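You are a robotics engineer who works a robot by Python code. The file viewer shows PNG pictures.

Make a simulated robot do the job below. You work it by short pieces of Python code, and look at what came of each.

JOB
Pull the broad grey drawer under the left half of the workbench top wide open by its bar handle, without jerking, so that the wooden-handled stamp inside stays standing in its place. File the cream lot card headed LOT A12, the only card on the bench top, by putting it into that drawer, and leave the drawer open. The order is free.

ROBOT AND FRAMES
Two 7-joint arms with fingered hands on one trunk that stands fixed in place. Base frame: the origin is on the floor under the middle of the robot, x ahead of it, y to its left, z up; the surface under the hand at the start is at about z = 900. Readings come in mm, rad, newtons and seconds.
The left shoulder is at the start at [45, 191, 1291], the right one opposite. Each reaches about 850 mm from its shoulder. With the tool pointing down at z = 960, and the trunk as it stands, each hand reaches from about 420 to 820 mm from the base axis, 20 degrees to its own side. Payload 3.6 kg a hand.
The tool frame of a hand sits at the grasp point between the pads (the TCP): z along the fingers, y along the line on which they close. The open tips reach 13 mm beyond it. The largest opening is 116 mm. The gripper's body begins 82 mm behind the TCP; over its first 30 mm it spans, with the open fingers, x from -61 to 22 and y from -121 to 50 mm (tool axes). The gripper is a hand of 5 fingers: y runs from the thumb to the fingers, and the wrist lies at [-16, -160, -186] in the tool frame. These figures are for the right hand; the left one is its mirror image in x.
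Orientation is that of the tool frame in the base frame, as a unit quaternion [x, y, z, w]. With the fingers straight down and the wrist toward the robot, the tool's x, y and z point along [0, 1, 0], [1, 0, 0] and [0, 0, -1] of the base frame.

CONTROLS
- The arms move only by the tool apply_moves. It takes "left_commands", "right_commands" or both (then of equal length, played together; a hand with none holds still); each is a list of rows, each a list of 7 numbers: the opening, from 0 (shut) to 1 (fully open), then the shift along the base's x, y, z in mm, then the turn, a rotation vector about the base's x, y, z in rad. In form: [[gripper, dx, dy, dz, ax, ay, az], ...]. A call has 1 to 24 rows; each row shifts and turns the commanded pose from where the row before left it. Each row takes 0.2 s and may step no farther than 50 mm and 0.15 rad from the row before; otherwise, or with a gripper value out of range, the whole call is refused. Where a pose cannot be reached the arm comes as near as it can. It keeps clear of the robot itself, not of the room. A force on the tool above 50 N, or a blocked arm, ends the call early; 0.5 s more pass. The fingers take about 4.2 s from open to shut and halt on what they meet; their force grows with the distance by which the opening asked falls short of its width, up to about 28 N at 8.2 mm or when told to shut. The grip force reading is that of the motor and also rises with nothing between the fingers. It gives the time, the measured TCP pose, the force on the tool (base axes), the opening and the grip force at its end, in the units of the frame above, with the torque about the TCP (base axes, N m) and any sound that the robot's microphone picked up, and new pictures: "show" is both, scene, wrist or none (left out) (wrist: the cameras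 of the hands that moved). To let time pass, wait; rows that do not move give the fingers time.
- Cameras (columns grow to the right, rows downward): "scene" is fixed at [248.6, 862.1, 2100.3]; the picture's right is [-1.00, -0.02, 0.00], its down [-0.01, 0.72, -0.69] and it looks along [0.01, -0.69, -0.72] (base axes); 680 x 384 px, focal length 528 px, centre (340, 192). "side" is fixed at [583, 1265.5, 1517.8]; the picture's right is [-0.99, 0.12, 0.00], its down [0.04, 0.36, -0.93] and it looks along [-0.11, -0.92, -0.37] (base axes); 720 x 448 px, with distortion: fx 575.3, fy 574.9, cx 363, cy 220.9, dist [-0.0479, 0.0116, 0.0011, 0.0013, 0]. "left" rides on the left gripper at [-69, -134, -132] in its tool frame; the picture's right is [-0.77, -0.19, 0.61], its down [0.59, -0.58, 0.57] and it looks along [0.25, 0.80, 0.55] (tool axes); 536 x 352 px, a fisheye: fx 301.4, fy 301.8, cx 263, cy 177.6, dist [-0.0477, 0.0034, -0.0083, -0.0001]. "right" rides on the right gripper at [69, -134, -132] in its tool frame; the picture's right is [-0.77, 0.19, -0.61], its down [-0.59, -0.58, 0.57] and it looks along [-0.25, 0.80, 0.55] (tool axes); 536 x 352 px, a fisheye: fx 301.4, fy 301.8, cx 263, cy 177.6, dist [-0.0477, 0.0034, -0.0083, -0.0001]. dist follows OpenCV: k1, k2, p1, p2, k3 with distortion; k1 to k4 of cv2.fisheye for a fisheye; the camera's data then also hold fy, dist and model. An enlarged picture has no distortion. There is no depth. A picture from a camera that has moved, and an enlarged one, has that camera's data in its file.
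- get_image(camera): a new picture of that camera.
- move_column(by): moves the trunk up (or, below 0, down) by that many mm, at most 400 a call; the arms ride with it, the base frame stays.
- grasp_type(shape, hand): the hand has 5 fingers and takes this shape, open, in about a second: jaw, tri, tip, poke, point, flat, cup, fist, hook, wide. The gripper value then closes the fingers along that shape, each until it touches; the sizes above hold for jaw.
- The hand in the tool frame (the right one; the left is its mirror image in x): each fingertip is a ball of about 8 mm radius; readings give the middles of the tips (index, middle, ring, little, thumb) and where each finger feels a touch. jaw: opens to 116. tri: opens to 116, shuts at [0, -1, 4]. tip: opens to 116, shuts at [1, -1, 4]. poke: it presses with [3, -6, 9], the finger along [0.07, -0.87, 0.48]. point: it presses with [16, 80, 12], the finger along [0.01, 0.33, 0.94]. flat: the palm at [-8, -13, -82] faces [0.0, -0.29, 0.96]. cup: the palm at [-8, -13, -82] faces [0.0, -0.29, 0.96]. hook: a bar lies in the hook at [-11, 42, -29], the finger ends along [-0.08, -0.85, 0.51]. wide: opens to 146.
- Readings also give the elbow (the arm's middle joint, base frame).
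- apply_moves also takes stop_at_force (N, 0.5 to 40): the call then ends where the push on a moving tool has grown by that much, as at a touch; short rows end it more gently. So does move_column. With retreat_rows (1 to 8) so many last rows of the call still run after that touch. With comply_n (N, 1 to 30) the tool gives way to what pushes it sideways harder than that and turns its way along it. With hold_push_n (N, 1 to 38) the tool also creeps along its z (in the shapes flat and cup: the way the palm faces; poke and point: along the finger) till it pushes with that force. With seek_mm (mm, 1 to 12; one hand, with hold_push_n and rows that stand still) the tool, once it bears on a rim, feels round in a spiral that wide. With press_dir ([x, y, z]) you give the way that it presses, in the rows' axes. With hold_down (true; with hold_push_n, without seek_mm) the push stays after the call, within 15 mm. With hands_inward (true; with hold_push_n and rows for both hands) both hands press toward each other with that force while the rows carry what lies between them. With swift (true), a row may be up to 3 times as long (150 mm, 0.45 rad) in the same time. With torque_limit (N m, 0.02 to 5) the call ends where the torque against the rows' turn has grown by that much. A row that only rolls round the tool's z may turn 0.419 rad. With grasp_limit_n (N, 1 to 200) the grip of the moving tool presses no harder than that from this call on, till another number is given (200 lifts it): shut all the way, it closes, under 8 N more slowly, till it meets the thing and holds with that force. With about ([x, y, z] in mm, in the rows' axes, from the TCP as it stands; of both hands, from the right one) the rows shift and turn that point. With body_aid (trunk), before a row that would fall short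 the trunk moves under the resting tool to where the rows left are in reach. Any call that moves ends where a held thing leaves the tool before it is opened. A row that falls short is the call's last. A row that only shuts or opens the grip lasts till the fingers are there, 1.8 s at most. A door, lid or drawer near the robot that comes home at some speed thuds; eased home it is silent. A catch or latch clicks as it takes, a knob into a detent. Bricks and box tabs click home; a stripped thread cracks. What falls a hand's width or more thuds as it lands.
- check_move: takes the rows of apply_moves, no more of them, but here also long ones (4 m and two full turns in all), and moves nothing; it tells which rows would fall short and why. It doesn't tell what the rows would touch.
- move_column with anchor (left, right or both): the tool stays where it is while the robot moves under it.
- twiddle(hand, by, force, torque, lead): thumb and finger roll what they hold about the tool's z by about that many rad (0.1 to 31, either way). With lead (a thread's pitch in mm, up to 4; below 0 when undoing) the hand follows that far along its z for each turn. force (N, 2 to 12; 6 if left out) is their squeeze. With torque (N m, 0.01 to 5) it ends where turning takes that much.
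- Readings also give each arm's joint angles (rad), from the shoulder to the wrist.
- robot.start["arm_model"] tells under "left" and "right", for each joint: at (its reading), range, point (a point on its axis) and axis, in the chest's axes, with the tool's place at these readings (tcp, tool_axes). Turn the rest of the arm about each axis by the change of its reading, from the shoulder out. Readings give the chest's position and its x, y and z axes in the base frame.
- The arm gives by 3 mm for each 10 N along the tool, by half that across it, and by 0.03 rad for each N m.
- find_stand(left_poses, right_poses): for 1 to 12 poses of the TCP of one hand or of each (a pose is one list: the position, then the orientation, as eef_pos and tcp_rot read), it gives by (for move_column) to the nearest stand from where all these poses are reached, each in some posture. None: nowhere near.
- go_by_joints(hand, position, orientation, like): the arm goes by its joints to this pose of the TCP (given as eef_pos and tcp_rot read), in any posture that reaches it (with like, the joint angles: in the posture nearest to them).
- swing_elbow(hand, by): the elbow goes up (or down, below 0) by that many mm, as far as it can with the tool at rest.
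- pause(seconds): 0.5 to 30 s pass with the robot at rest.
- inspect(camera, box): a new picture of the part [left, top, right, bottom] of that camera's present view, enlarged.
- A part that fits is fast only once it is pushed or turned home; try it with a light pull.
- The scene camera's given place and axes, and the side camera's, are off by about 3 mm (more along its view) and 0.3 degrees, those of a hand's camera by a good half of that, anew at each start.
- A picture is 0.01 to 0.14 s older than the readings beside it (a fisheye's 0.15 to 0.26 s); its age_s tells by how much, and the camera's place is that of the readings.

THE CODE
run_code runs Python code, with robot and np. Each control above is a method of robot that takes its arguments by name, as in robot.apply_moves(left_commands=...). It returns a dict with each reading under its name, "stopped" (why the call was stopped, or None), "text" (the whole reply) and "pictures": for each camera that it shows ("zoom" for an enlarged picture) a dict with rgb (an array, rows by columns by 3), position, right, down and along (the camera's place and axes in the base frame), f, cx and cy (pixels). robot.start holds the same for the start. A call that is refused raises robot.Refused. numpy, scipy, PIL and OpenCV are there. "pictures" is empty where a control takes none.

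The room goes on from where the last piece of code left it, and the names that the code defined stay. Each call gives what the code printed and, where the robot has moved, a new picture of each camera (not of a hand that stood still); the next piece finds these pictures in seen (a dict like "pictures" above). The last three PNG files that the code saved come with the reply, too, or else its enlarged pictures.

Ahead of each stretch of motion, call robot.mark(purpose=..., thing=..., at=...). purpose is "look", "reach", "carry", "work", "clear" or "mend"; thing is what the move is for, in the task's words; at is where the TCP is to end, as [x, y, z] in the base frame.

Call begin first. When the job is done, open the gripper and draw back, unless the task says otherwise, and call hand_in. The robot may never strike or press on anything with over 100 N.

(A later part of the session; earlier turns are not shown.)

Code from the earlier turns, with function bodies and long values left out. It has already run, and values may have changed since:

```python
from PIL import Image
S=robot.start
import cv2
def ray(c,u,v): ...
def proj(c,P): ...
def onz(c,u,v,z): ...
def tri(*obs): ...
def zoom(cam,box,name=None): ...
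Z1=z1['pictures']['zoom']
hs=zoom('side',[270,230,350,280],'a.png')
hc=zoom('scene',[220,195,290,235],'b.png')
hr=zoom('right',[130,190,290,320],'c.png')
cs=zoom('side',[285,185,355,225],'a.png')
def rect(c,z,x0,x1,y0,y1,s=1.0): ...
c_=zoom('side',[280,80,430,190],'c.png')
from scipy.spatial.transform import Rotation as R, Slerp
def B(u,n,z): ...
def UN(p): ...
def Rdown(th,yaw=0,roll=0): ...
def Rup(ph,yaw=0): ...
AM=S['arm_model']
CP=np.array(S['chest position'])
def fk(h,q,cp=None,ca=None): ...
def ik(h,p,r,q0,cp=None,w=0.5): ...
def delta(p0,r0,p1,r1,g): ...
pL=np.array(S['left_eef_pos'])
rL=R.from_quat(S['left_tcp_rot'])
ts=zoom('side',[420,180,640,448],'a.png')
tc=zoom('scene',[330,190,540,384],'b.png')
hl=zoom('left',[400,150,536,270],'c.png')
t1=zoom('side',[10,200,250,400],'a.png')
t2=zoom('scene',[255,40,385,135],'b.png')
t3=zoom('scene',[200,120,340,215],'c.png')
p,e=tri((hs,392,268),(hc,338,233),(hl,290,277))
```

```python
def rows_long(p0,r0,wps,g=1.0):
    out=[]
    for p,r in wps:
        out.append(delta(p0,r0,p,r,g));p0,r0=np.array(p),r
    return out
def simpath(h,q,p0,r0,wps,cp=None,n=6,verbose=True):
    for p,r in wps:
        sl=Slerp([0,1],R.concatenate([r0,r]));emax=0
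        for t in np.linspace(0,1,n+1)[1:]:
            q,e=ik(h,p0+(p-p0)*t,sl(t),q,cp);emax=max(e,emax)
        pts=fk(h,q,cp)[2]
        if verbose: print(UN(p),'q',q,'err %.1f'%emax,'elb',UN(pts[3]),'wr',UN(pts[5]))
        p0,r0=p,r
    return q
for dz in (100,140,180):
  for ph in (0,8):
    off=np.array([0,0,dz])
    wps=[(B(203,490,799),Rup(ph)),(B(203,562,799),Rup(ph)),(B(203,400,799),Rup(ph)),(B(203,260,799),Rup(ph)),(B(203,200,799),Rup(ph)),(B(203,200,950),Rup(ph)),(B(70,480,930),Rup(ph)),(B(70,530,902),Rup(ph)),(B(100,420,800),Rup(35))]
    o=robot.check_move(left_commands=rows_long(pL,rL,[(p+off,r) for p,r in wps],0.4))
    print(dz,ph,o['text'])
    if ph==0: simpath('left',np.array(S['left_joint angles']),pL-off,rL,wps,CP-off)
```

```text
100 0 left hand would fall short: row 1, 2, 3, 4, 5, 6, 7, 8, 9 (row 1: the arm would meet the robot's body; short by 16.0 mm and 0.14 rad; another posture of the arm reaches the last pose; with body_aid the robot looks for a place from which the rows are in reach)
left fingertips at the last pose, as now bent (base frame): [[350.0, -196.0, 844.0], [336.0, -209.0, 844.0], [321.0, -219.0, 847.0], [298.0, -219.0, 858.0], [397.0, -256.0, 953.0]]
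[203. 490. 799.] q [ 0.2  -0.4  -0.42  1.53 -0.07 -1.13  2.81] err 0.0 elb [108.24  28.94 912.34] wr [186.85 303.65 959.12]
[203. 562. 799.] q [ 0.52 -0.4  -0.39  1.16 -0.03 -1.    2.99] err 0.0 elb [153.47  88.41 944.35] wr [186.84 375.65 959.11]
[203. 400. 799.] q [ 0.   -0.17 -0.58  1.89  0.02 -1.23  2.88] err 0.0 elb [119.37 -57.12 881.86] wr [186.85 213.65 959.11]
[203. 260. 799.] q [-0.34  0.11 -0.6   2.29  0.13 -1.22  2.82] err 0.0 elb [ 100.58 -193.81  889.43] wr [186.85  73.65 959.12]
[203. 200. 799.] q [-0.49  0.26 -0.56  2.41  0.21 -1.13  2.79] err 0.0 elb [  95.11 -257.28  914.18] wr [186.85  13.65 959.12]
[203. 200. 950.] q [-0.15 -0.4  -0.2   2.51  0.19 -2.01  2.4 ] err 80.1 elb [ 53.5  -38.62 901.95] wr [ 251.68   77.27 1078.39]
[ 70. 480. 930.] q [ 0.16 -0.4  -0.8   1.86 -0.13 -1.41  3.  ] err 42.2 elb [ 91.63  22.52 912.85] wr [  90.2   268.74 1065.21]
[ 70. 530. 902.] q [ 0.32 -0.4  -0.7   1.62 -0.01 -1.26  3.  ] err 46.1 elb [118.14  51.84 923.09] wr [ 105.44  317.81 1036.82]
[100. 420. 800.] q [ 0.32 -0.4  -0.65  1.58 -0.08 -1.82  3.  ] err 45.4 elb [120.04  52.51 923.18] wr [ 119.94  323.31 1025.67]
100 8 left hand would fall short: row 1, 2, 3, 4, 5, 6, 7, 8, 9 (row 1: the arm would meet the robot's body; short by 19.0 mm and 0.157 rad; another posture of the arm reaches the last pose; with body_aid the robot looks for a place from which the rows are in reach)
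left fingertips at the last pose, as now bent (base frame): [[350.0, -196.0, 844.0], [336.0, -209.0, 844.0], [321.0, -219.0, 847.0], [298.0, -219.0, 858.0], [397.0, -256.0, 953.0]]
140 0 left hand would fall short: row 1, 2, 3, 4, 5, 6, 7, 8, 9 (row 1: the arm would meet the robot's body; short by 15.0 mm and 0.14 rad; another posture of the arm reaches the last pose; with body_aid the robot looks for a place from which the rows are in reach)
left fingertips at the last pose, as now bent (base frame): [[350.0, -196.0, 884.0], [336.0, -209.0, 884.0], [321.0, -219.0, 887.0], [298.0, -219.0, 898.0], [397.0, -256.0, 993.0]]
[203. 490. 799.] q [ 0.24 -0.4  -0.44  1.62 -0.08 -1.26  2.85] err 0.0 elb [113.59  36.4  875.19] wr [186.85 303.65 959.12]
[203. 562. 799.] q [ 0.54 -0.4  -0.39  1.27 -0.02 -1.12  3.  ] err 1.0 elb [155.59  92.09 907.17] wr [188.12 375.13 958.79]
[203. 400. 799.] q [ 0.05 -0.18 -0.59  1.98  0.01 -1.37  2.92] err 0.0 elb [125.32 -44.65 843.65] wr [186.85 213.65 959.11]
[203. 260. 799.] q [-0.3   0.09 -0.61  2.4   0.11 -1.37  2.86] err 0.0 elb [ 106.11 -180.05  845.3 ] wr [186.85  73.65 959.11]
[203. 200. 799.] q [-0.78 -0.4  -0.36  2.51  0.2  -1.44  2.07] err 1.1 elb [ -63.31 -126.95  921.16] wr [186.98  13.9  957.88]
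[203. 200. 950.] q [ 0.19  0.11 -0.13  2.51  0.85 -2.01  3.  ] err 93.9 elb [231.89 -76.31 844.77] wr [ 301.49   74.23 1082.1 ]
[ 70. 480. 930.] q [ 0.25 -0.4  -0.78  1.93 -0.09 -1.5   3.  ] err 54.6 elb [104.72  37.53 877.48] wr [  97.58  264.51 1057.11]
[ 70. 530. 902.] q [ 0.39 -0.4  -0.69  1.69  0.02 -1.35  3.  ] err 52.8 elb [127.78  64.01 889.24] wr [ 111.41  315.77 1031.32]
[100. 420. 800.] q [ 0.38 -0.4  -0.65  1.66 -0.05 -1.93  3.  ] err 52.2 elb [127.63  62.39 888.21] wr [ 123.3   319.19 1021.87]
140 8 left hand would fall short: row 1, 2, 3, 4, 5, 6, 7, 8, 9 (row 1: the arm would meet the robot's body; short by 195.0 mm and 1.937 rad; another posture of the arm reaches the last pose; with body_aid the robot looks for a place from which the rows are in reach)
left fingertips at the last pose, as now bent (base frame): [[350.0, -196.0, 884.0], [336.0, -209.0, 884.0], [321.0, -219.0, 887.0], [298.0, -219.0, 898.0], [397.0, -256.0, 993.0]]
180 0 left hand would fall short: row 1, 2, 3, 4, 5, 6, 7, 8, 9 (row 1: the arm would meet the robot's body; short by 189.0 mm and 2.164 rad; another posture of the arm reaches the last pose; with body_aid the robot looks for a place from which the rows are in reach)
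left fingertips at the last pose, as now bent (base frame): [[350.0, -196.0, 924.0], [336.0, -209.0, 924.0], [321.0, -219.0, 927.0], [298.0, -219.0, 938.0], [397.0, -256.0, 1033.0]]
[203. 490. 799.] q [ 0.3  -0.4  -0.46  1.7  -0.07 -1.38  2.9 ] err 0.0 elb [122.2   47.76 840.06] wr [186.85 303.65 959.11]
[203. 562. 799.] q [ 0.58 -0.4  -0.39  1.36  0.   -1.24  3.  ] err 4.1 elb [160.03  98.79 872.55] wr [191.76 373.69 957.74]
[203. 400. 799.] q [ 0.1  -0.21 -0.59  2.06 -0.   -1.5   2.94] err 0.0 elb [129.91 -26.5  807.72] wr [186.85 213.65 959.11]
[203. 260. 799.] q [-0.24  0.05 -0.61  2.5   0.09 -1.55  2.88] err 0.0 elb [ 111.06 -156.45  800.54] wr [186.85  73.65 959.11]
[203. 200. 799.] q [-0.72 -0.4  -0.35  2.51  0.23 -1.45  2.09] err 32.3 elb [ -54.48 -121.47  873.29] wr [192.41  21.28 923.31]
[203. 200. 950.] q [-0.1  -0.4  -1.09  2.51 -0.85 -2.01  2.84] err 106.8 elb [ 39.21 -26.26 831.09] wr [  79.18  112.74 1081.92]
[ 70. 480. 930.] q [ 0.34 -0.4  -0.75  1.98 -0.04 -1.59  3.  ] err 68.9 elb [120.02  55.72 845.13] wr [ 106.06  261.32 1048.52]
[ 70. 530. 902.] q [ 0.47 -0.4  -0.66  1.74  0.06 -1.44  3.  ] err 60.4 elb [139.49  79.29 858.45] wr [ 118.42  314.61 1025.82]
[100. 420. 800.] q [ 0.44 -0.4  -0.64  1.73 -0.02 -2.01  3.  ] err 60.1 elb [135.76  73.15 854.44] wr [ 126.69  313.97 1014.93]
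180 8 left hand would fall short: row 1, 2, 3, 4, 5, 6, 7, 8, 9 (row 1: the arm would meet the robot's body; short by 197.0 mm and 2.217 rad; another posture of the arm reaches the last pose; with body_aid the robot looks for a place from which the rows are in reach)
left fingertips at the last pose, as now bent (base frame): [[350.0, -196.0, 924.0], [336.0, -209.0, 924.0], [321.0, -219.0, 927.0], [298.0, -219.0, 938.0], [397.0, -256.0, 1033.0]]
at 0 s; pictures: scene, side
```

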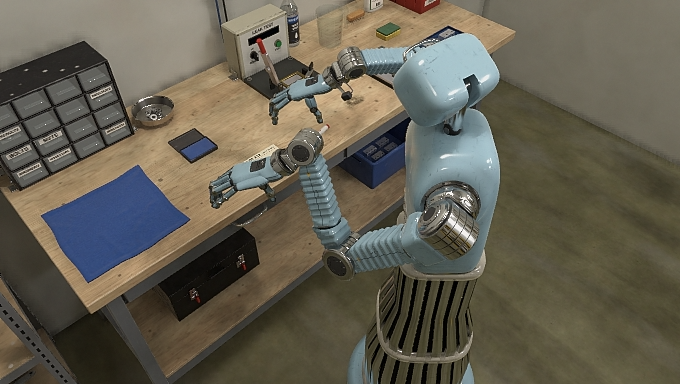

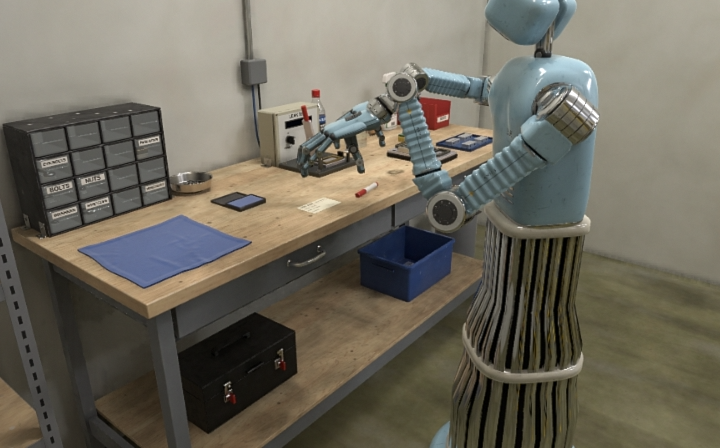

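```python
rng=np.random.default_rng(0)
def body_clear(pts):
    # rough distance of upper arm / forearm axis from the trunk box
    ds=[]
    for a,b,t0 in ((pts[1],pts[3],0.5),(pts[3],pts[5],0)):
        for t in np.linspace(t0,1,6):
            p=a+(b-a)*t
            d=np.maximum(np.abs(p[:2]-[8,0])-[50,70],0)
            ds.append(np.linalg.norm(d)-50)
    return min(ds)
def allik(h,p,r,cp,n=60):
    rg=np.array(AM[h]['range']);sol=[]
    for i in range(n):
        q,e=ik(h,p,r,rng.uniform(rg[:,0],rg[:,1]),cp,w=0.01)
        if e<1:
            pts=fk(h,q,cp)[2];bc=body_clear(pts)
            if bc>55 and all(np.abs(q-s[0]).max()>0.35 for s in sol): sol.append((q,pts,bc))
    sol.sort(key=lambda s:(np.sign(s[0][5]),s[1][3][2]))
    for q,pts,bc in sol: print('   ',q,'elb',pts[3].round(),'clr %.0f'%bc)
    return sol
import time;t=time.time()
for h,dz in(('left',100),('right',0)):
  for p,r in [(B(203,562,799),Rup(0)),(B(203,260,799),Rup(0)),(B(70,530,902),Rup(0)),(B(100,420,800),Rup(35))]:
    print(h,UN(p));allik(h,p,r,CP-[0,0,dz])
print(time.time()-t)
```

```text
left [203. 562. 799.]
    [ 0.9  -0.   -1.08  1.18  0.4  -0.89 -2.6 ] elb [275. 127. 988.] clr 86
    [ 1.21  0.08 -1.53  1.18  0.58 -0.72 -2.16] elb [ 325.  128. 1060.] clr 107
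    [ 1.54  0.02 -1.99  1.18  0.65 -0.49 -1.62] elb [ 341.   85. 1141.] clr 103
    [ 1.79 -0.17 -2.4   1.17  0.41 -0.31 -0.85] elb [ 318.   22. 1190.] clr 81
    [ 1.04  0.05 -1.29  1.18 -2.65  0.81  0.75] elb [ 302.  133. 1020.] clr 98
    [ 1.35  0.07 -1.73  1.18 -2.51  0.62  1.2 ] elb [ 337.  114. 1097.] clr 108
    [ 1.62 -0.03 -2.11  1.18 -2.51  0.43  1.7 ] elb [ 338.   68. 1158.] clr 98
left [203. 260. 799.]
    [ 0.09  0.57 -0.99  2.31  0.07 -1.15 -2.73] elb [ 65. 340. 913.] clr 70
    [ 0.52  0.75 -1.42  2.32 -0.02 -1.13 -2.18] elb [185. 369. 975.] clr 77
    [ 1.25  0.59 -2.13  2.31 -0.14 -1.2  -1.32] elb [ 333.  283. 1103.] clr 77
    [ 1.69  0.13 -2.54  2.29 -0.14 -1.3  -0.59] elb [ 357.  115. 1189.] clr 77
left [ 70. 530. 902.]
    [ 0.85 -0.21 -1.04  1.51  0.19 -1.36 -2.47] elb [243.  70. 981.] clr 55
    [ 1.34 -0.04 -1.43  1.52  0.55 -1.16 -1.93] elb [ 325.   79. 1095.] clr 95
    [ 1.9  -0.09 -1.88  1.52  0.8  -0.77 -1.37] elb [ 318.   22. 1238.] clr 81
    [ 1.35 -0.04 -1.43  1.52 -2.59  1.16  1.21] elb [ 326.   79. 1096.] clr 95
    [ 1.76 -0.05 -1.76  1.52 -2.39  0.89  1.62] elb [ 331.   43. 1204.] clr 90
    [ 2.07 -0.15 -2.01  1.51 -2.32  0.63  1.98] elb [ 294.   -5. 1271.] clr 66
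left [100. 420. 800.]
    [ 1.3  -0.01 -1.45  1.43  1.11 -1.37 -2.2 ] elb [ 326.   91. 1085.] clr 98
    [ 1.43 -0.01 -1.56  1.43 -1.91  1.25  0.99] elb [ 335.   83. 1118.] clr 100
    [ 1.75 -0.05 -1.86  1.43 -1.57  0.9   1.06] elb [ 332.   44. 1200.] clr 91
right [203. 562. 799.]
    [ 0.32  0.09 -0.3   1.31 -0.52 -1.26 -1.88] elb [ 150. -205.  996.] clr 84
    [ 0.5   0.4  -0.79  1.32 -0.13 -1.39 -1.5 ] elb [ 199. -281. 1034.] clr 128
    [ 0.79  0.57 -1.34  1.33  0.25 -1.37 -1.11] elb [ 263. -308. 1100.] clr 154
    [ 1.25  0.5  -2.1   1.32  0.71 -1.13 -0.64] elb [ 337. -259. 1193.] clr 155
    [ 0.41  0.28 -0.58  1.31  2.85  1.36  1.48] elb [ 175. -254. 1014.] clr 111
    [ 0.91  0.59 -1.53  1.33 -2.77  1.33  2.16] elb [ 285. -305. 1125.] clr 158
    [ 1.12  0.56 -1.88  1.33 -2.56  1.22  2.37] elb [ 319. -283. 1168.] clr 159
    [ 1.38  0.39 -2.36  1.32 -2.29  0.99  2.66] elb [ 351. -220. 1218.] clr 147
right [203. 260. 799.]
    [ 0.43  0.08 -1.34  1.53 -0.23 -1.95 -1.03] elb [ 158. -179.  999.] clr 70
    [ 0.81  0.09 -1.71  1.53  0.34 -1.93 -0.57] elb [ 252. -165. 1058.] clr 91
    [ 1.12 -0.   -2.01  1.52  0.76 -1.74 -0.25] elb [ 299. -118. 1122.] clr 93
    [ 0.39  0.07 -1.31  1.53  2.86  1.94  2.07] elb [ 149. -178.  996.] clr 64
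    [ 0.79  0.1  -1.69  1.53 -2.83  1.93  2.55] elb [ 247. -167. 1054.] clr 91
    [ 1.23 -0.06 -2.11  1.52 -2.25  1.64  2.98] elb [ 307.  -94. 1146.] clr 90
right [ 70. 530. 902.]
    [-0.01  0.32 -0.27  2.08 -0.36 -1.6  -2.08] elb [  43. -284.  988.] clr 119
    [ 0.17  0.73 -0.62  2.09 -0.07 -1.7  -1.61] elb [  99. -386. 1050.] clr 170
    [ 0.67  1.05 -1.28  2.11  0.26 -1.65 -1.03] elb [ 198. -432. 1162.] clr 200
    [ 1.26  1.01 -2.01  2.11  0.47 -1.46 -0.56] elb [ 286. -392. 1260.] clr 197
    [ 1.53  0.85 -2.37  2.1   0.56 -1.31 -0.29] elb [ 328. -335. 1306.] clr 183
    [ 0.01  0.4  -0.33  2.08  2.84  1.63  1.15] elb [  51. -307.  996.] clr 130
    [ 0.72  1.06 -1.34  2.11 -2.86  1.64  2.16] elb [ 206. -432. 1171.] clr 201
    [ 1.04  1.07 -1.75  2.11 -2.74  1.55  2.41] elb [ 254. -416. 1225.] clr 201
    [ 1.46  0.9  -2.28  2.1  -2.61  1.36  2.78] elb [ 318. -353. 1295.] clr 187
right [100. 420. 800.]
    [ 0.03  0.15 -0.18  1.91  0.04 -1.81 -2.15] elb [  60. -233.  978.] clr 93
    [ 0.26  0.68 -0.68  1.93  0.54 -1.62 -1.54] elb [ 126. -371. 1046.] clr 163
    [ 0.67  0.95 -1.25  1.94  0.79 -1.32 -1.15] elb [ 210. -411. 1141.] clr 191
    [ 0.96  0.98 -1.62  1.94  0.87 -1.12 -0.97] elb [ 256. -402. 1194.] clr 195
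    [ 0.45  0.85 -0.96  1.93 -2.45  1.47  1.82] elb [ 169. -401. 1095.] clr 182
    [ 0.71  0.96 -1.31  1.94 -2.33  1.28  2.02] elb [ 218. -411. 1150.] clr 193
    [ 1.    0.98 -1.67  1.94 -2.26  1.09  2.2 ] elb [ 262. -399. 1201.] clr 195
    [ 1.39  0.84 -2.2   1.93 -2.22  0.78  2.51] elb [ 322. -343. 1271.] clr 184
56.03137135505676
at 0 s; pictures: none, as the robot has not moved
```

```python
for z in (796,799,802):
    a,b_=UN(onz(hs,171,299,z)),UN(onz(hs,441,168,z))
    print(z,a,b_,(a+b_)/2,'mid',UN(onz(hs,400,264,z)),'left cam',UN(onz(hl,275,276,z)),UN(onz(hl,163,245,z)),UN(onz(hl,412,263,z)))
print('scene offset at card',onz(t3,354,97,902.5),onz(cs,400,146,902.5))
dz=100;off=np.array([0,0,dz]);cp=CP-off
q0=np.array(S['left_joint angles'])
RH=Rup(0,-10)
q1,e=ik('left',B(205,490,799),RH,np.array([1.1,0.25,-1.55,1.55,0.4,-0.9,-2.0]),cp);print(q1,e)
for t in np.linspace(0,1,11):
    P,Rm,pts=fk('left',q0+(q1-q0)*t,cp)
    print('%.1f'%t,UN(P),'y',UN(Rm[:,1]),'z',UN(Rm[:,2]),'wr',UN(pts[5]),'elb',pts[3])
```

```text
796 [261.5  606.84 796.  ] [132.38 607.16 796.  ] [196.94 607.   796.  ] mid [196.92 566.73 796.  ] left cam [201.55 562.26 796.  ] [263.45 579.7  796.  ] [142.51 580.23 796.  ]
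799 [265.85 602.31 799.  ] [137.26 602.63 799.  ] [201.55 602.47 799.  ] mid [201.54 562.36 799.  ] left cam [201.43 560.77 799.  ] [262.94 578.1  799.  ] [142.77 578.63 799.  ]
802 [270.19 597.78 802.  ] [142.15 598.1  802.  ] [206.17 597.94 802.  ] mid [206.15 558.   802.  ] left cam [201.32 559.28 802.  ] [262.42 576.5  802.  ] [143.03 577.02 802.  ]
scene offset at card [ 502.27 -499.17  902.5 ] [ 495.71 -503.52  902.5 ]
[ 1.19  0.34 -1.61  1.55  0.53 -0.67 -2.17] 0.001153875404258351
0.0 [ 326.61  376.34 1032.17] y [ 0.71  0.71 -0.  ] z [-0. -0. -1.] wr [ 224.84  252.05 1218.78] elb [241.67  91.9  969.08]
0.1 [ 306.87  411.44 1041.42] y [0.41 0.91 0.08] z [ 0.3  -0.05 -0.95] wr [ 198.64  268.77 1210.41] elb [253.76 101.85 975.87]
0.2 [ 283.03  443.29 1042.87] y [0.08 1.   0.05] z [ 0.58 -0.   -0.81] wr [ 175.1   282.96 1195.42] elb [265.39 112.05 983.41]
0.3 [ 256.88  471.07 1035.53] y [-0.22  0.97 -0.08] z [ 0.78  0.13 -0.61] wr [ 155.83  294.62 1174.38] elb [276.51 122.55 991.72]
0.4 [ 230.67  493.77 1018.9 ] y [-0.43  0.86 -0.27] z [ 0.87  0.31 -0.39] wr [ 142.23  303.78 1148.15] elb [ 287.09  133.38 1000.78]
0.5 [206.98 510.33 993.22] y [-0.54  0.69 -0.48] z [ 0.83  0.52 -0.18] wr [ 135.48  310.43 1117.93] elb [ 297.09  144.59 1010.6 ]
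0.6 [188.52 519.96 959.73] y [-0.54  0.51 -0.67] z [ 0.7   0.71 -0.03] wr [ 136.42  314.54 1085.1 ] elb [ 306.44  156.18 1021.2 ]
0.7 [177.72 522.28 920.59] y [-0.46  0.32 -0.83] z [0.5  0.86 0.06] wr [ 145.56  316.05 1051.21] elb [ 315.07  168.16 1032.57]
0.8 [176.39 517.5  878.67] y [-0.32  0.17 -0.93] z [0.27 0.96 0.08] wr [ 163.01  314.85 1017.87] elb [ 322.9   180.54 1044.73]
0.9 [185.47 506.36 837.13] y [-0.16  0.06 -0.98] z [0.04 1.   0.06] wr [188.51 310.77 986.67] elb [ 329.85  193.29 1057.66]
1.0 [205. 490. 799.] y [ 0.  0. -1.] z [-0.17  0.98  0.  ] wr [221.45 303.66 959.1 ] elb [ 335.81  206.39 1071.35]
at 0 s; pictures: none, as the robot has not moved
```

```python
from scipy.interpolate import CubicSpline, PchipInterpolator
from scipy.spatial.transform import RotationSpline
def hand_spheres(h,g):
    s=-1 if h=='left' else 1; out=[]
    def seg(a,b,r,n=5):
        for t in np.linspace(0,1,n): out.append([*(np.array(a)*(1-t)+np.array(b)*t),r])
    for x,xm,zt in((9,15,5),(-10,-7,4),(-28,-29,0),(-44,-50,-18)):
        tip=[x,8+58*g,zt];pip=[(x+xm)/2,48+24*g,-50-10*g];mcp=[xm,18,-98]
        seg(tip,pip,9,8);seg(pip,mcp,12)
    tip=[0,-9-58*g,4];ip=[0,-24-37*g,-23];m=[0,-33-15*g,-55];cm=[0,-40,-98]
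    seg(tip,ip,9.5);seg(ip,m,13);seg(m,cm,17)
    for x in(8,-18,-44): seg([x,5,-101],[x,-75,-122],19)
    seg([-16,-95,-130],[-16,-160,-186],45);out.append([69,-134,-132,22])
    o=np.array(out);o[:,0]*=s;return o
def boxd(P,lo,hi):
    d=np.maximum(np.array(lo)-P,P-np.array(hi));return np.linalg.norm(np.maximum(d,0),axis=1)+np.minimum(d.max(1),0)
BOXES={'top':([-1300,546,862],[750,1240,902]),'front':([-230,602,745],[650,620,860])}
def clear(h,p,r,g,boxes=None):
    o=hand_spheres(h,g);P=UN(p+r.apply(o[:,:3]))
    return {k:round(float((boxd(P,*b)-o[:,3]).min()),1) for k,b in (boxes or BOXES).items()}
def timed(fun,vmax=40,wmax=0.135,ramp=3,nmin=2,ease_in=True,ease_out=True):
    ts=np.linspace(0,1,401);P=[fun(t) for t in ts]
    c=np.r_[0,np.cumsum([max(np.linalg.norm(b[0]-a[0])/vmax,(b[1]*a[1].inv()).magnitude()/wmax,abs(b[2]-a[2])/0.05,1e-6) for a,b in zip(P,P[1:])])]
    n=nmin
    while True:
        k=np.arange(n)+.5;v=np.ones(n)
        if ease_in: v=np.minimum(v,np.sin(np.pi/2*np.minimum(k/ramp,1)))
        if ease_out: v=np.minimum(v,np.sin(np.pi/2*np.minimum((n-k)/ramp,1)))
        if v.sum()>=c[-1]: break
        n+=1
    s=np.cumsum(v)/v.sum()*c[-1]
    return [fun(float(np.interp(x,c,ts))) for x in s]
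def torows(p0,r0,poses):
    out=[]
    for p,r,g in poses:
        out.append(delta(p0,r0,p,r,float(np.clip(g,0,1))));p0,r0=p,r
    return out
def spline(wps,ts=None):
    ts=np.linspace(0,1,len(wps)) if ts is None else ts
    ps=PchipInterpolator(ts,UN(np.array([w[0] for w in wps])));gs=PchipInterpolator(ts,[w[2] for w in wps])
    rs=Slerp(ts,R.concatenate([w[1] for w in wps]))
    return lambda t:(B(*ps(t)),rs(t),float(gs(t)))
def approach(p0):
    ps=PchipInterpolator([0,.5,.8,1],[UN(p0),[245,435,935],[218,462,835],[210,495,801]])
    return lambda t:(B(*ps(t)),R.from_matrix(fk('left',q0+(q1-q0)*t,cp)[1]),1-0.66*min(1,t/0.8))
poses=timed(approach(pL-off),wmax=0.145,ramp=2);print(len(poses))
for p,r,g in poses[::3]+[poses[-1]]: print(UN(p),round(g,2),clear('left',p,r,g))
print('at handle',clear('left',B(206,564,799),RH,.34))
ps=poses[1::2]+[poses[-1]]+[(B(206,n,799),RH,.1) for n in (564,500,400,300,260,230,200,170)]
o=robot.check_move(left_commands=torows(pL-off,rL,ps));print(len(ps),o['text'])
```

```text
28
[ 325.14  377.95 1029.86] 0.99 {'top': 159.0, 'front': 228.1}
[ 306.9   389.69 1018.18] 0.92 {'top': 140.7, 'front': 209.5}
[ 289.31  401.44 1002.39] 0.84 {'top': 119.6, 'front': 188.8}
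[272.96 412.92 982.99] 0.76 {'top': 98.2, 'front': 168.2}
[257.99 424.2  960.19] 0.67 {'top': 81.5, 'front': 150.4}
[244.62 435.33 934.17] 0.58 {'top': 67.7, 'front': 135.5}
[232.37 445.24 896.28] 0.49 {'top': 61.2, 'front': 120.8}
[221.66 455.78 850.87] 0.39 {'top': 68.3, 'front': 120.3}
[214.   473.33 818.65] 0.34 {'top': 63.1, 'front': 112.7}
[210. 495. 801.] 0.34 {'top': 47.6, 'front': 91.5}
[210. 495. 801.] 0.34 {'top': 47.6, 'front': 91.5}
at handle {'top': 13.8, 'front': 22.5}
23 every row is in reach
left fingertips at the last pose, as now bent (base frame): [[276.0, 27.0, 834.0], [260.0, 16.0, 834.0], [243.0, 10.0, 834.0], [218.0, 17.0, 834.0], [268.0, 22.0, 967.0]]
at 0 s; pictures: scene, side
```

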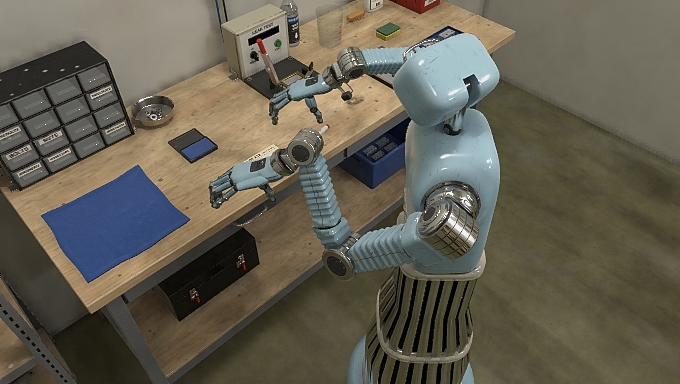

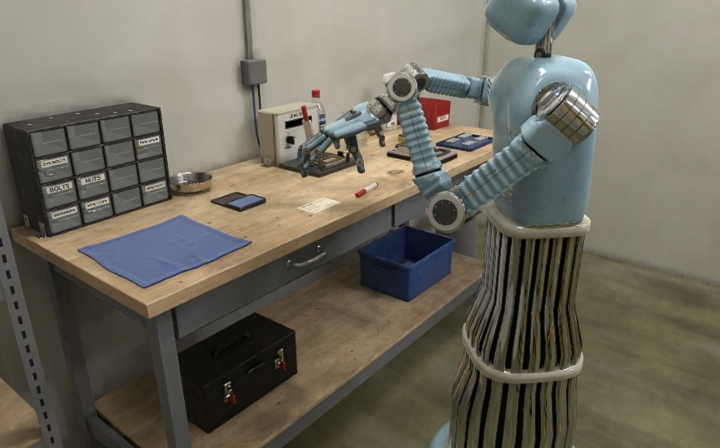

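```python
def rep(o,hs=('left','right')):
    global last
    last=o
    print('t',o['time_s'],'stopped',o['stopped'],'chest',o.get('chest position'))
    for h in hs:
        print(h,'UN',UN(o[h+'_eef_pos']),'F',UN(o[h+'_ft_force']),'M',UN(o[h+'_moment']),'gap',o[h+'_finger_gap'],'gf',o[h+'_grip_force'],'q',o[h+'_joint angles'],'elb',o[h+'_elbow'])
        print('   tips',o[h+'_fingertips'])
    for k in o:
        if k not in S and k!='pictures': print('  ',k,o[k])
robot.mark(purpose='reach',thing='bar handle of the grey drawer',at=[float(x) for x in B(206,564,799)])
o=robot.move_column(by=-100);rep(o);print(o['text'])
```

```text
t 1.8 stopped None chest [29.1, -0.8, 1188.2]
left UN [ 327.39  375.9  1031.1 ] F [-0.64 -0.07 -0.8 ] M [ 0.01 -0.01 -0.01] gap 115.9 gf 0.1 q [0.764, -0.278, -0.337, 2.112, -0.482, -2.009, 0.278] elb [235.3, 67.8, 961.8]
   tips [[-9.4, 66.2, 4.1], [10.6, 65.8, 4.4], [27.7, 65.9, -0.9], [44.0, 65.4, -20.2], [-0.2, -67.5, 4.8]]
right UN [   9.48  545.89 1005.7 ] F [ 0.21 -0.21 -0.5 ] M [-0.06  0.01 -0.01] gap 116.1 gf 0.1 q [-0.394, 1.15, 0.698, 2.37, 1.117, -1.182, 0.438] elb [-21.7, -482.2, 1089.8]
   tips [[8.6, 66.0, 5.2], [-9.5, 65.9, 5.3], [-27.8, 65.4, -0.6], [-44.0, 65.8, -20.7], [-0.2, -66.8, 3.6]]
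time_s: 1.8
left_eef_pos: [497.3, -34.3, 1031.1]
left_tcp_rot: [0.707, 0.707, 0.0, 0.0]
left_ft_force: [-0.5, -0.4, -0.8]
left_moment: [0.0, 0.01, -0.01]
left_finger_gap: 115.9
left_grip_force: 0.1
left_shape: jaw
left_fingertips: [[-9.4, 66.2, 4.1], [10.6, 65.8, 4.4], [27.7, 65.9, -0.9], [44.0, 65.4, -20.2], [-0.2, -67.5, 4.8]]
left_joint angles: [0.764, -0.278, -0.337, 2.112, -0.482, -2.009, 0.278]
left_elbow: [235.3, 67.8, 961.8]
right_eef_pos: [392.7, -379.3, 1005.7]
right_tcp_rot: [0.707, 0.707, 0.001, 0.001]
right_ft_force: [0.0, 0.3, -0.5]
right_moment: [-0.04, -0.05, -0.01]
right_finger_gap: 116.1
right_grip_force: 0.1
right_shape: jaw
right_fingertips: [[8.6, 66.0, 5.2], [-9.5, 65.9, 5.3], [-27.8, 65.4, -0.6], [-44.0, 65.8, -20.7], [-0.2, -66.8, 3.6]]
right_joint angles: [-0.394, 1.15, 0.698, 2.37, 1.117, -1.182, 0.438]
right_elbow: [-21.7, -482.2, 1089.8]
trunk travel left (down, up): [-380.0, 382.0]
chest position: [29.1, -0.8, 1188.2]
chest axes: [[0.9957, 0.0, -0.0926], [0.0, 1.0, 0.0003], [0.0926, -0.0003, 0.9957]]
at 2 s; pictures: scene, right, left, side
```

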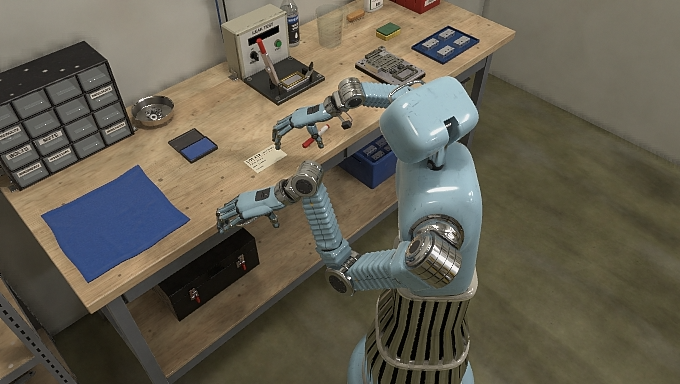

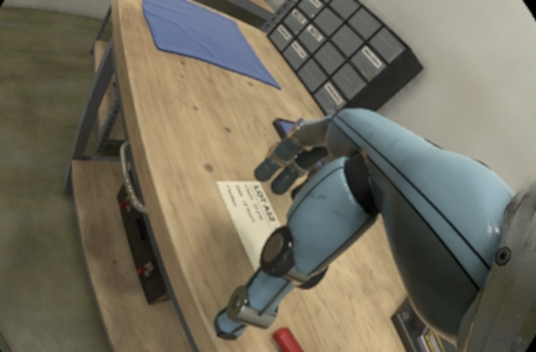

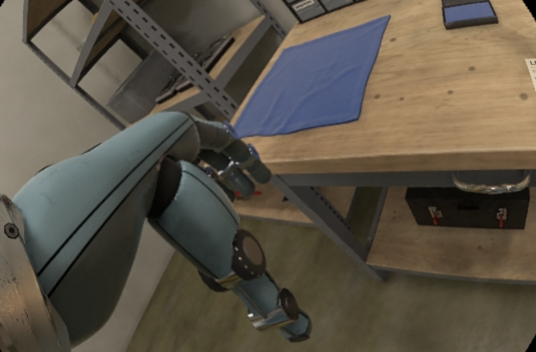

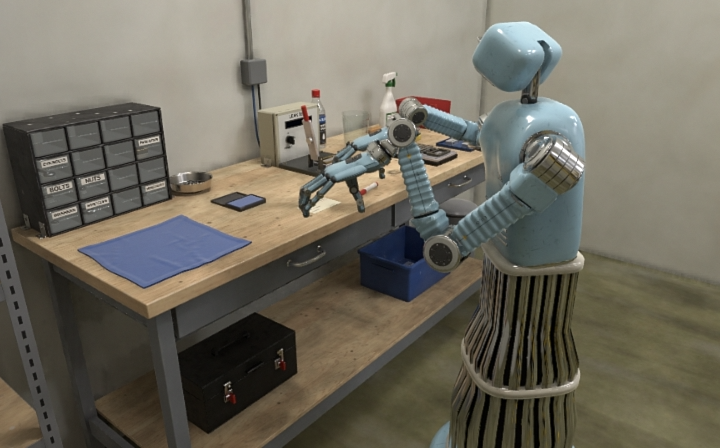

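```python
CP=np.array(last['chest position']);CA=np.array(last['chest axes']).T;cp=CP
def overlay(c,pts,name,col=(255,0,0)):
    im=c['rgb'].copy()
    for u,v in proj(c,pts): cv2.drawMarker(im,(int(round(u)),int(round(v))),col,cv2.MARKER_CROSS,9,1)
    Image.fromarray(im).save(name)
HP=[B(201.5,561.5,799),B(265.5,602,799),B(137.5,602,799)]
a=zoom('right',[90,130,180,220]);overlay(a,HP,'a.png')
b=zoom('left',[440,140,536,220]);overlay(b,HP,'b.png')
cmd={h:[np.array(last[h+'_eef_pos']),R.from_quat(last[h+'_tcp_rot']),1.0] for h in('left','right')}
q0=np.array(last['left_joint angles'])
q1,e=ik('left',B(205,490,799),RH,q1,cp)
poses=timed(approach(cmd['left'][0]),wmax=0.145,ramp=2);print(len(poses))
ps=poses[1::2]+[(B(206,n,799),RH,.1) for n in (564,500,400,300,260,230,200,170)]
o=robot.check_move(left_commands=torows(*cmd['left'][:2],ps));print(len(ps),o['text'])
o=robot.check_move(left_commands=torows(*cmd['left'][:2],poses[:24]));print(o['text'])
```

```text
28
22 every row is in reach
left fingertips at the last pose, as now bent (base frame): [[276.0, 26.0, 734.0], [261.0, 15.0, 734.0], [243.0, 9.0, 734.0], [218.0, 16.0, 734.0], [268.0, 22.0, 867.0]]
every row is in reach
left fingertips at the last pose, as now bent (base frame): [[486.0, -193.0, 765.0], [476.0, -207.0, 771.0], [461.0, -218.0, 775.0], [436.0, -220.0, 778.0], [491.0, -158.0, 894.0]]
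at 2 s; pictures: scene, side, a.png, b.png
```

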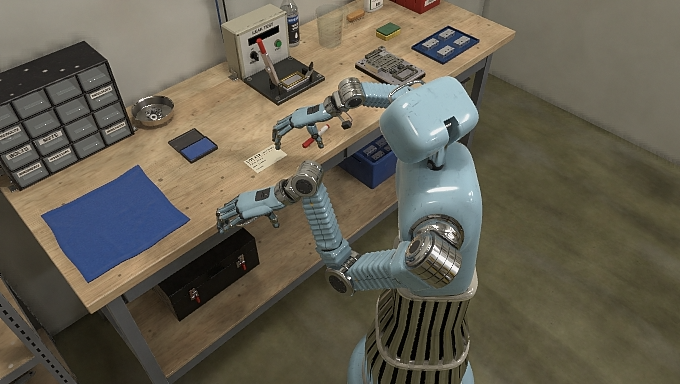

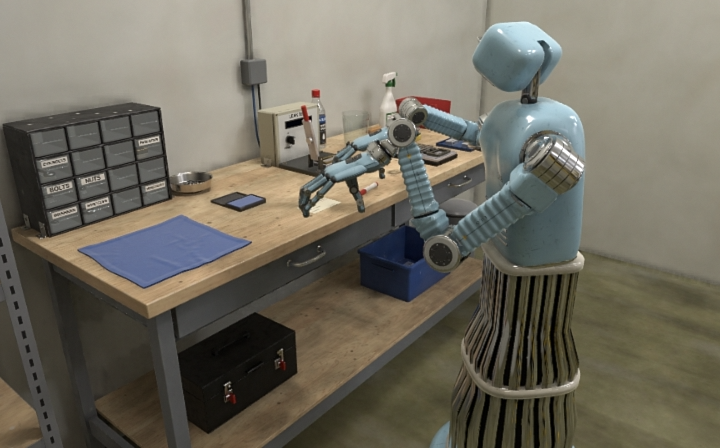

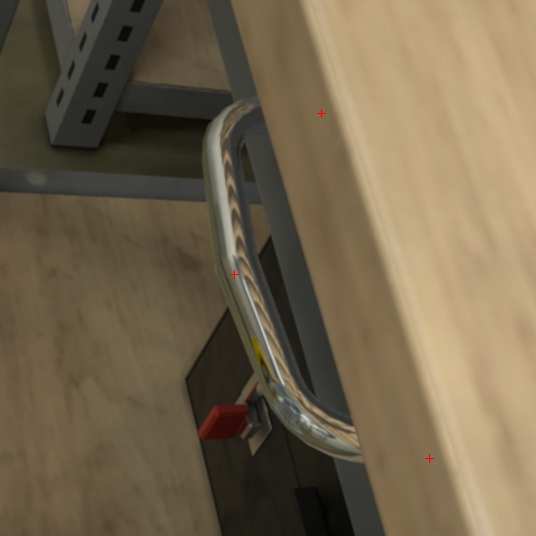

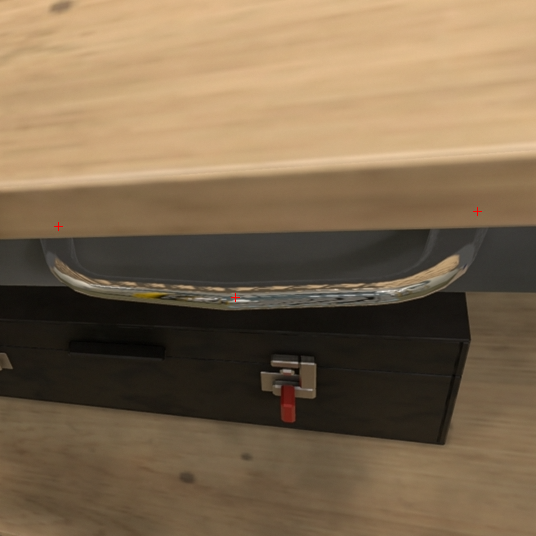

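```python
def play(left=None,right=None,**kw):
    args={}
    for h,ps in(('left',left),('right',right)):
        if ps: args[h+'_commands']=torows(*cmd[h][:2],ps)
    o=robot.apply_moves(**args,**kw)
    for h,ps in(('left',left),('right',right)):
        if ps:
            if o['stopped'] or 'comply_n' in kw or 'hold_push_n' in kw: cmd[h]=[np.array(o[h+'_eef_pos']),R.from_quat(o[h+'_tcp_rot']),ps[-1][2]]
            else: cmd[h]=list(ps[-1])
            print(h,'miss',UN(np.array(o[h+'_eef_pos'])-ps[-1][0]),'rot %.3f'%(R.from_quat(o[h+'_tcp_rot'])*ps[-1][1].inv()).magnitude())
    rep(o,[h for h,ps in(('left',left),('right',right)) if ps])
    return o
o=play(left=poses[:24])
print(o['text'][:300])
```

```text
left miss [-0.72 -0.68  1.3 ] rot 0.004
t 7.2 stopped None chest [29.5, -0.8, 1188.1]
left UN [215.74 465.06 830.  ] F [-0.21  0.35  0.3 ] M [ 0.02  0.01 -0.03] gap 39.8 gf 0.0 q [1.401, 0.405, -1.834, 1.81, 0.093, -0.789, -1.112] elb [371.3, 209.0, 1114.5]
   tips [[-8.0, 26.7, 4.8], [10.1, 28.3, 4.0], [26.6, 28.0, -1.3], [43.7, 30.2, -15.6], [-0.4, -27.8, 5.2]]
   left joints allow a turn about the tool's z of [1.047, -1.745]
time_s: 7.2
left_eef_pos: [481.4, -176.3, 830.0]
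left_tcp_rot: [0.4, -0.535, 0.702, -0.245]
left_ft_force: [0.1, -0.4, 0.3]
left_moment: [0.02, 0.01, -0.03]
left_finger_gap: 39.8
left_grip_force: 0.0
left_shape: jaw
left_fingertips: [[-8.0, 26.7, 4.8], [10.1, 28.3, 4.0], [26.6, 28.0, -1.3], [43.7, 3
at 7 s; pictures: scene, left, side
```

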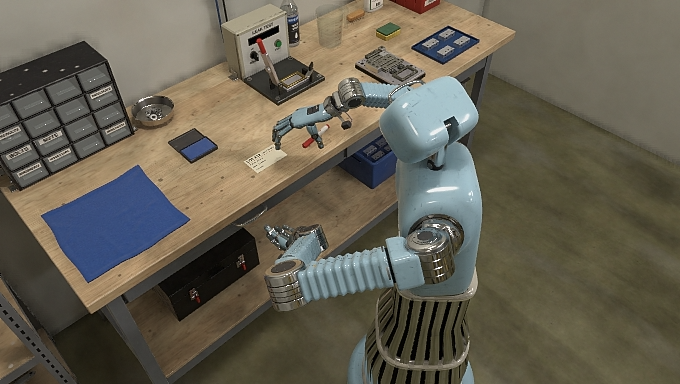

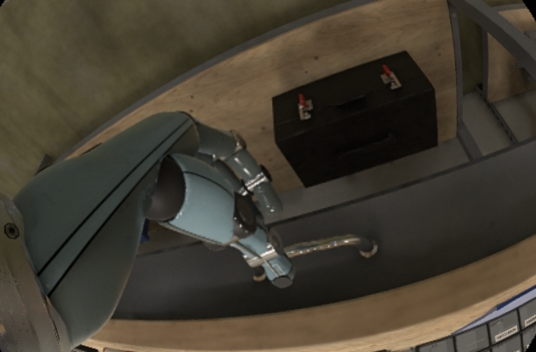

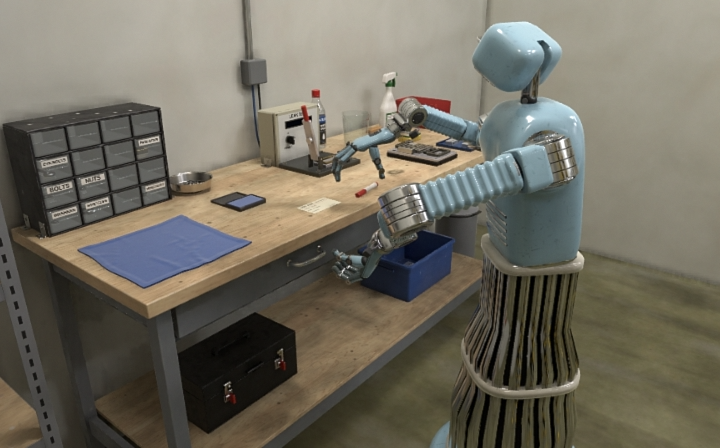

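```python
b2=zoom('left',[240,200,400,310]);overlay(b2,HP,'a.png')
wps=[tuple(cmd['left']),(B(210,505,801),RH,.34),(B(208,535,799),RH,.33),(B(207,563,799),RH,.28)]
pin=timed(spline(wps,[0,.47,.74,1]),vmax=20,ramp=3)
print(len(pin),[clear('left',*p) for p in pin[-4:]])
print(robot.check_move(left_commands=torows(*cmd['left'][:2],pin+[(B(206,n,799),RH,.1) for n in (500,400,300,260,230,200,170)]))['text'])
```

```text
9 [{'top': 28.1, 'front': 59.6}, {'top': 23.1, 'front': 41.6}, {'top': 17.1, 'front': 28.3}, {'top': 16.2, 'front': 23.5}]
every row is in reach
left fingertips at the last pose, as now bent (base frame): [[275.0, 25.0, 773.0], [260.0, 16.0, 772.0], [243.0, 10.0, 772.0], [221.0, 13.0, 769.0], [269.0, 21.0, 828.0]]
at 7 s; pictures: scene, side, a.png
```

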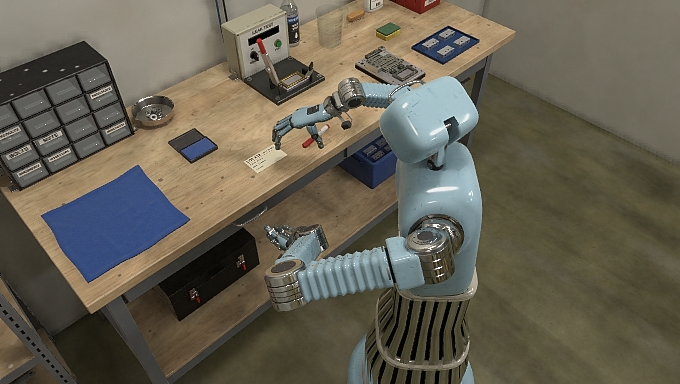

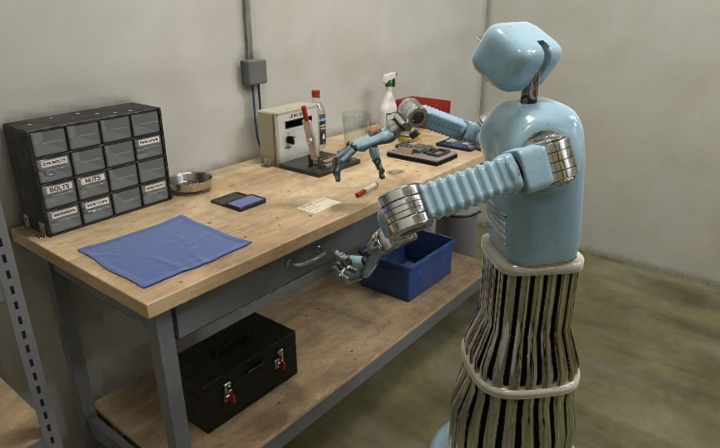

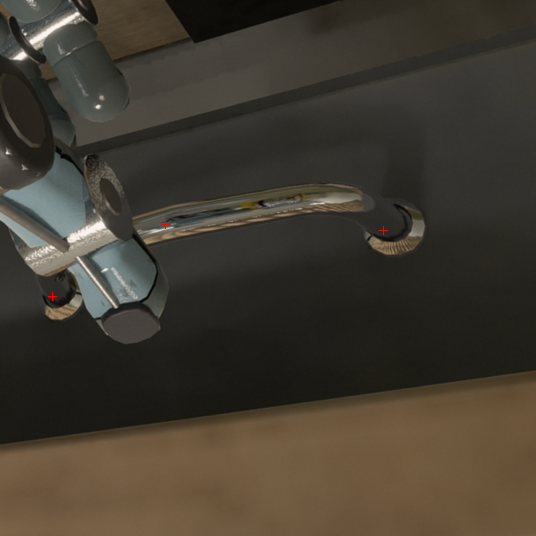

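```python
p,e=tri((b2,396,227),(hs,171,299));print(UN(p),e)
wps=[tuple(cmd['left']),(B(212,505,802),RH,.34),(B(211,535,800),RH,.33),(B(210,562,800),RH,.28)]
pin=timed(spline(wps,[0,.47,.74,1]),vmax=20,ramp=3)
robot.mark(purpose='reach',thing='bar handle of the grey drawer',at=[float(x) for x in wps[-1][0]])
o=play(left=pin)
if not o['stopped'] and np.linalg.norm(o['left_ft_force'])<3:
    o=play(left=[(wps[-1][0],RH,0.0)])
    print(o['text'])
b3=zoom('left',[200,140,400,290],'a.png')
s3=zoom('side',[270,215,380,295],'b.png')
```

```text
[269.99 597.94 801.19] [0.6, 0.6]
left miss [0.08 1.07 1.2 ] rot 0.005
t 9.4 stopped None chest [29.4, -0.9, 1188.1]
left UN [210.08 563.07 801.2 ] F [-0.07  0.21  0.  ] M [ 0.01 -0.03  0.01] gap 30.9 gf 0.1 q [1.703, 0.058, -2.157, 1.25, 0.478, -0.288, -1.4] elb [365.6, 82.0, 1172.0]
   tips [[-8.2, 23.7, 4.2], [9.4, 24.6, 5.3], [26.6, 24.7, -0.9], [43.0, 28.3, -16.3], [-1.2, -22.6, 4.4]]
   left joints allow a turn about the tool's z of [0.524, -0.873]
left miss [-0.41  1.   -0.9 ] rot 0.008
t 11.1 stopped None chest [28.8, -2.8, 1186.7]
left UN [209.59 563.   799.1 ] F [ 0.71  1.84 -1.5 ] M [ 0.08  0.   -0.06] gap 7.0 gf 27.6 q [1.703, 0.054, -2.161, 1.244, 0.48, -0.284, -1.401] elb [364.3, 84.2, 1168.3]
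   tips [[-8.6, 10.4, 4.5], [9.7, 11.3, 5.0], [27.2, 10.6, -0.6], [43.9, 6.5, -17.1], [0.3, -9.8, 3.1]]
   left_mean force [0.33, -0.21, -1.06]
   left_touch [[-8.8, 5.7, 1.6], [9.5, 6.2, 2.8], [28.1, 6.2, 6.0], None, [-0.3, -5.6, 2.2]]
   right_mean force [-0.08, -0.16, 0.1]
   left joints allow a turn about the tool's z of [0.524, -0.873]
time_s: 11.1
left_eef_pos: [546.3, -249.9, 799.1]
left_tcp_rot: [-0.215, 0.676, -0.672, 0.212]
left_ft_force: [1.8, -0.8, -1.5]
left_mean force: [0.33, -0.21, -1.06]
left_moment: [0.06, 0.06, -0.06]
left_finger_gap: 7.0
left_grip_force: 27.6
left_shape: jaw
left_fingertips: [[-8.6, 10.4, 4.5], [9.7, 11.3, 5.0], [27.2, 10.6, -0.6], [43.9, 6.5, -17.1], [0.3, -9.8, 3.1]]
left_touch: [[-8.8, 5.7, 1.6], [9.5, 6.2, 2.8], [28.1, 6.2, 6.0], -, [-0.3, -5.6, 2.2]]
left_joint angles: [1.703, 0.054, -2.161, 1.244, 0.48, -0.284, -1.401]
left_elbow: [364.3, 84.2, 1168.3]
right_eef_pos: [395.5, -380.7, 1005.9]
right_tcp_rot: [0.707, 0.707, 0.001, 0.0]
right_ft_force: [-0.6, -0.4, -1.4]
right_mean force: [-0.08, -0.16, 0.1]
right_moment: [-0.01, 0.0, 0.02]
right_finger_gap: 116.1
right_grip_force: 0.1
right_shape: jaw
right_fingertips: [[8.6, 66.0, 5.2], [-9.5, 65.9, 5.3], [-27.8, 65.4, -0.6], [-44.0, 65.8, -20.7], [-0.2, -66.8, 3.6]]
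right_joint angles: [-0.394, 1.15, 0.696, 2.368, 1.117, -1.182, 0.438]
right_elbow: [-21.7, -482.2, 1089.8]
left joints allow a turn about the tool's z of: [0.524, -0.873]
trunk travel left (down, up): [-380.0, 382.0]
chest position: [28.8, -2.8, 1186.7]
chest axes: [[0.9956, -0.0001, -0.0937], [0.0002, 1.0, 0.0009], [0.0937, -0.0009, 0.9956]]
at 11 s; pictures: scene, left, side, a.png, b.png
```

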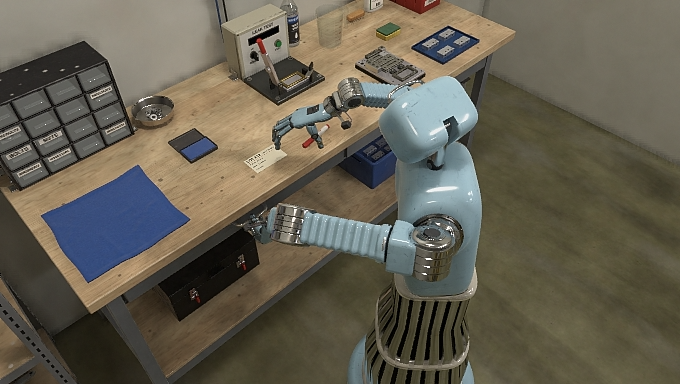

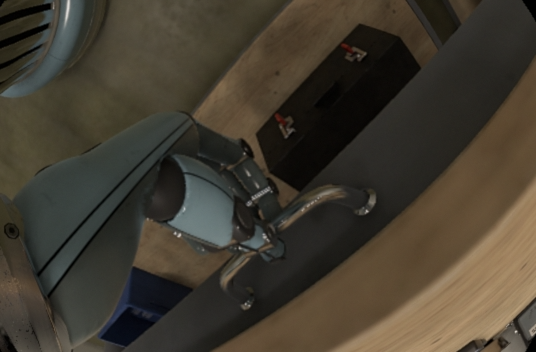

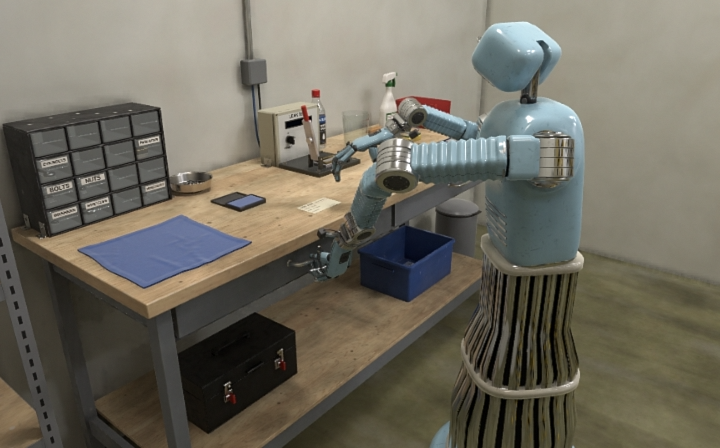

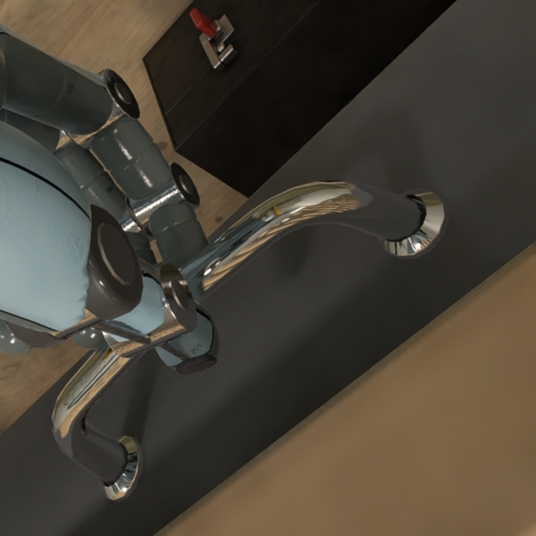

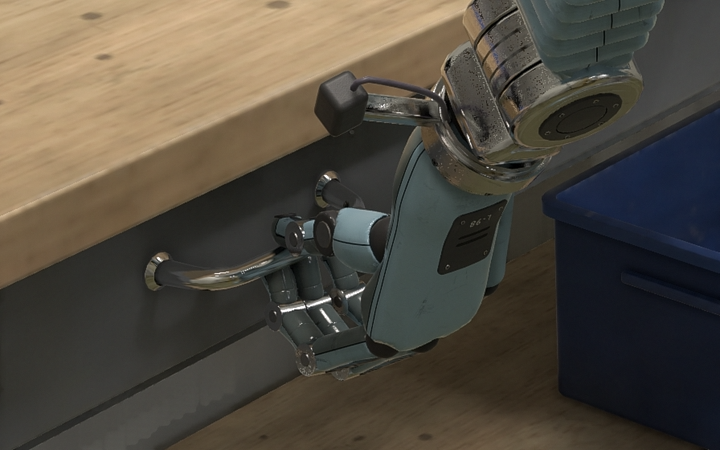

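```python
robot.mark(purpose='work',thing='grey drawer, by its bar handle',at=[float(x) for x in B(210,260,800)])
k=np.arange(24)+.5
v=np.minimum(np.sin(np.pi/2*np.minimum(k/9,1))**2,np.sin(np.pi/2*np.minimum((24-k)/5,1))**2)
s=np.cumsum(v)/v.sum()*160;print(np.diff(np.r_[0,s]))
o=play(left=[(B(210,562-x,800),RH,0.) for x in s])
s3=zoom('scene',[120,130,400,330],'a.png')
s4=zoom('side',[170,190,470,380],'b.png')
r4=robot.get_image(camera='right')['pictures']['right'];Image.fromarray(r4['rgb']).save('c.png')
```

```text
[0.07 0.63 1.68 3.1  4.71 6.32 7.73 8.78 9.34 9.41 9.41 9.41 9.41 9.41
 9.41 9.41 9.41 9.41 9.41 9.18 7.47 4.71 1.94 0.23]
left miss [ 0.58  1.62 -1.1 ] rot 0.008
t 16.1 stopped None chest [28.7, -2.8, 1186.7]
left UN [210.58 403.62 798.9 ] F [-0.49  5.87 -2.9 ] M [ 0.1   0.08 -0.06] gap 13.3 gf 28.5 q [1.559, 0.426, -2.086, 1.937, 0.087, -0.737, -1.326] elb [377.7, 206.9, 1159.3]
   tips [[-7.8, 8.9, 4.7], [8.8, 9.8, 4.0], [27.2, 10.6, -0.6], [44.0, 5.1, -17.3], [-0.7, -11.9, 3.2]]
   left_touch [[-7.1, 5.5, 1.4], [9.1, 5.6, 2.6], [27.6, 5.0, 4.3], None, [0.1, -4.3, 1.1]]
   left joints allow a turn about the tool's z of [2.443, -2.094]
at 16 s; pictures: scene, left, side, a.png, b.png, c.png
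```

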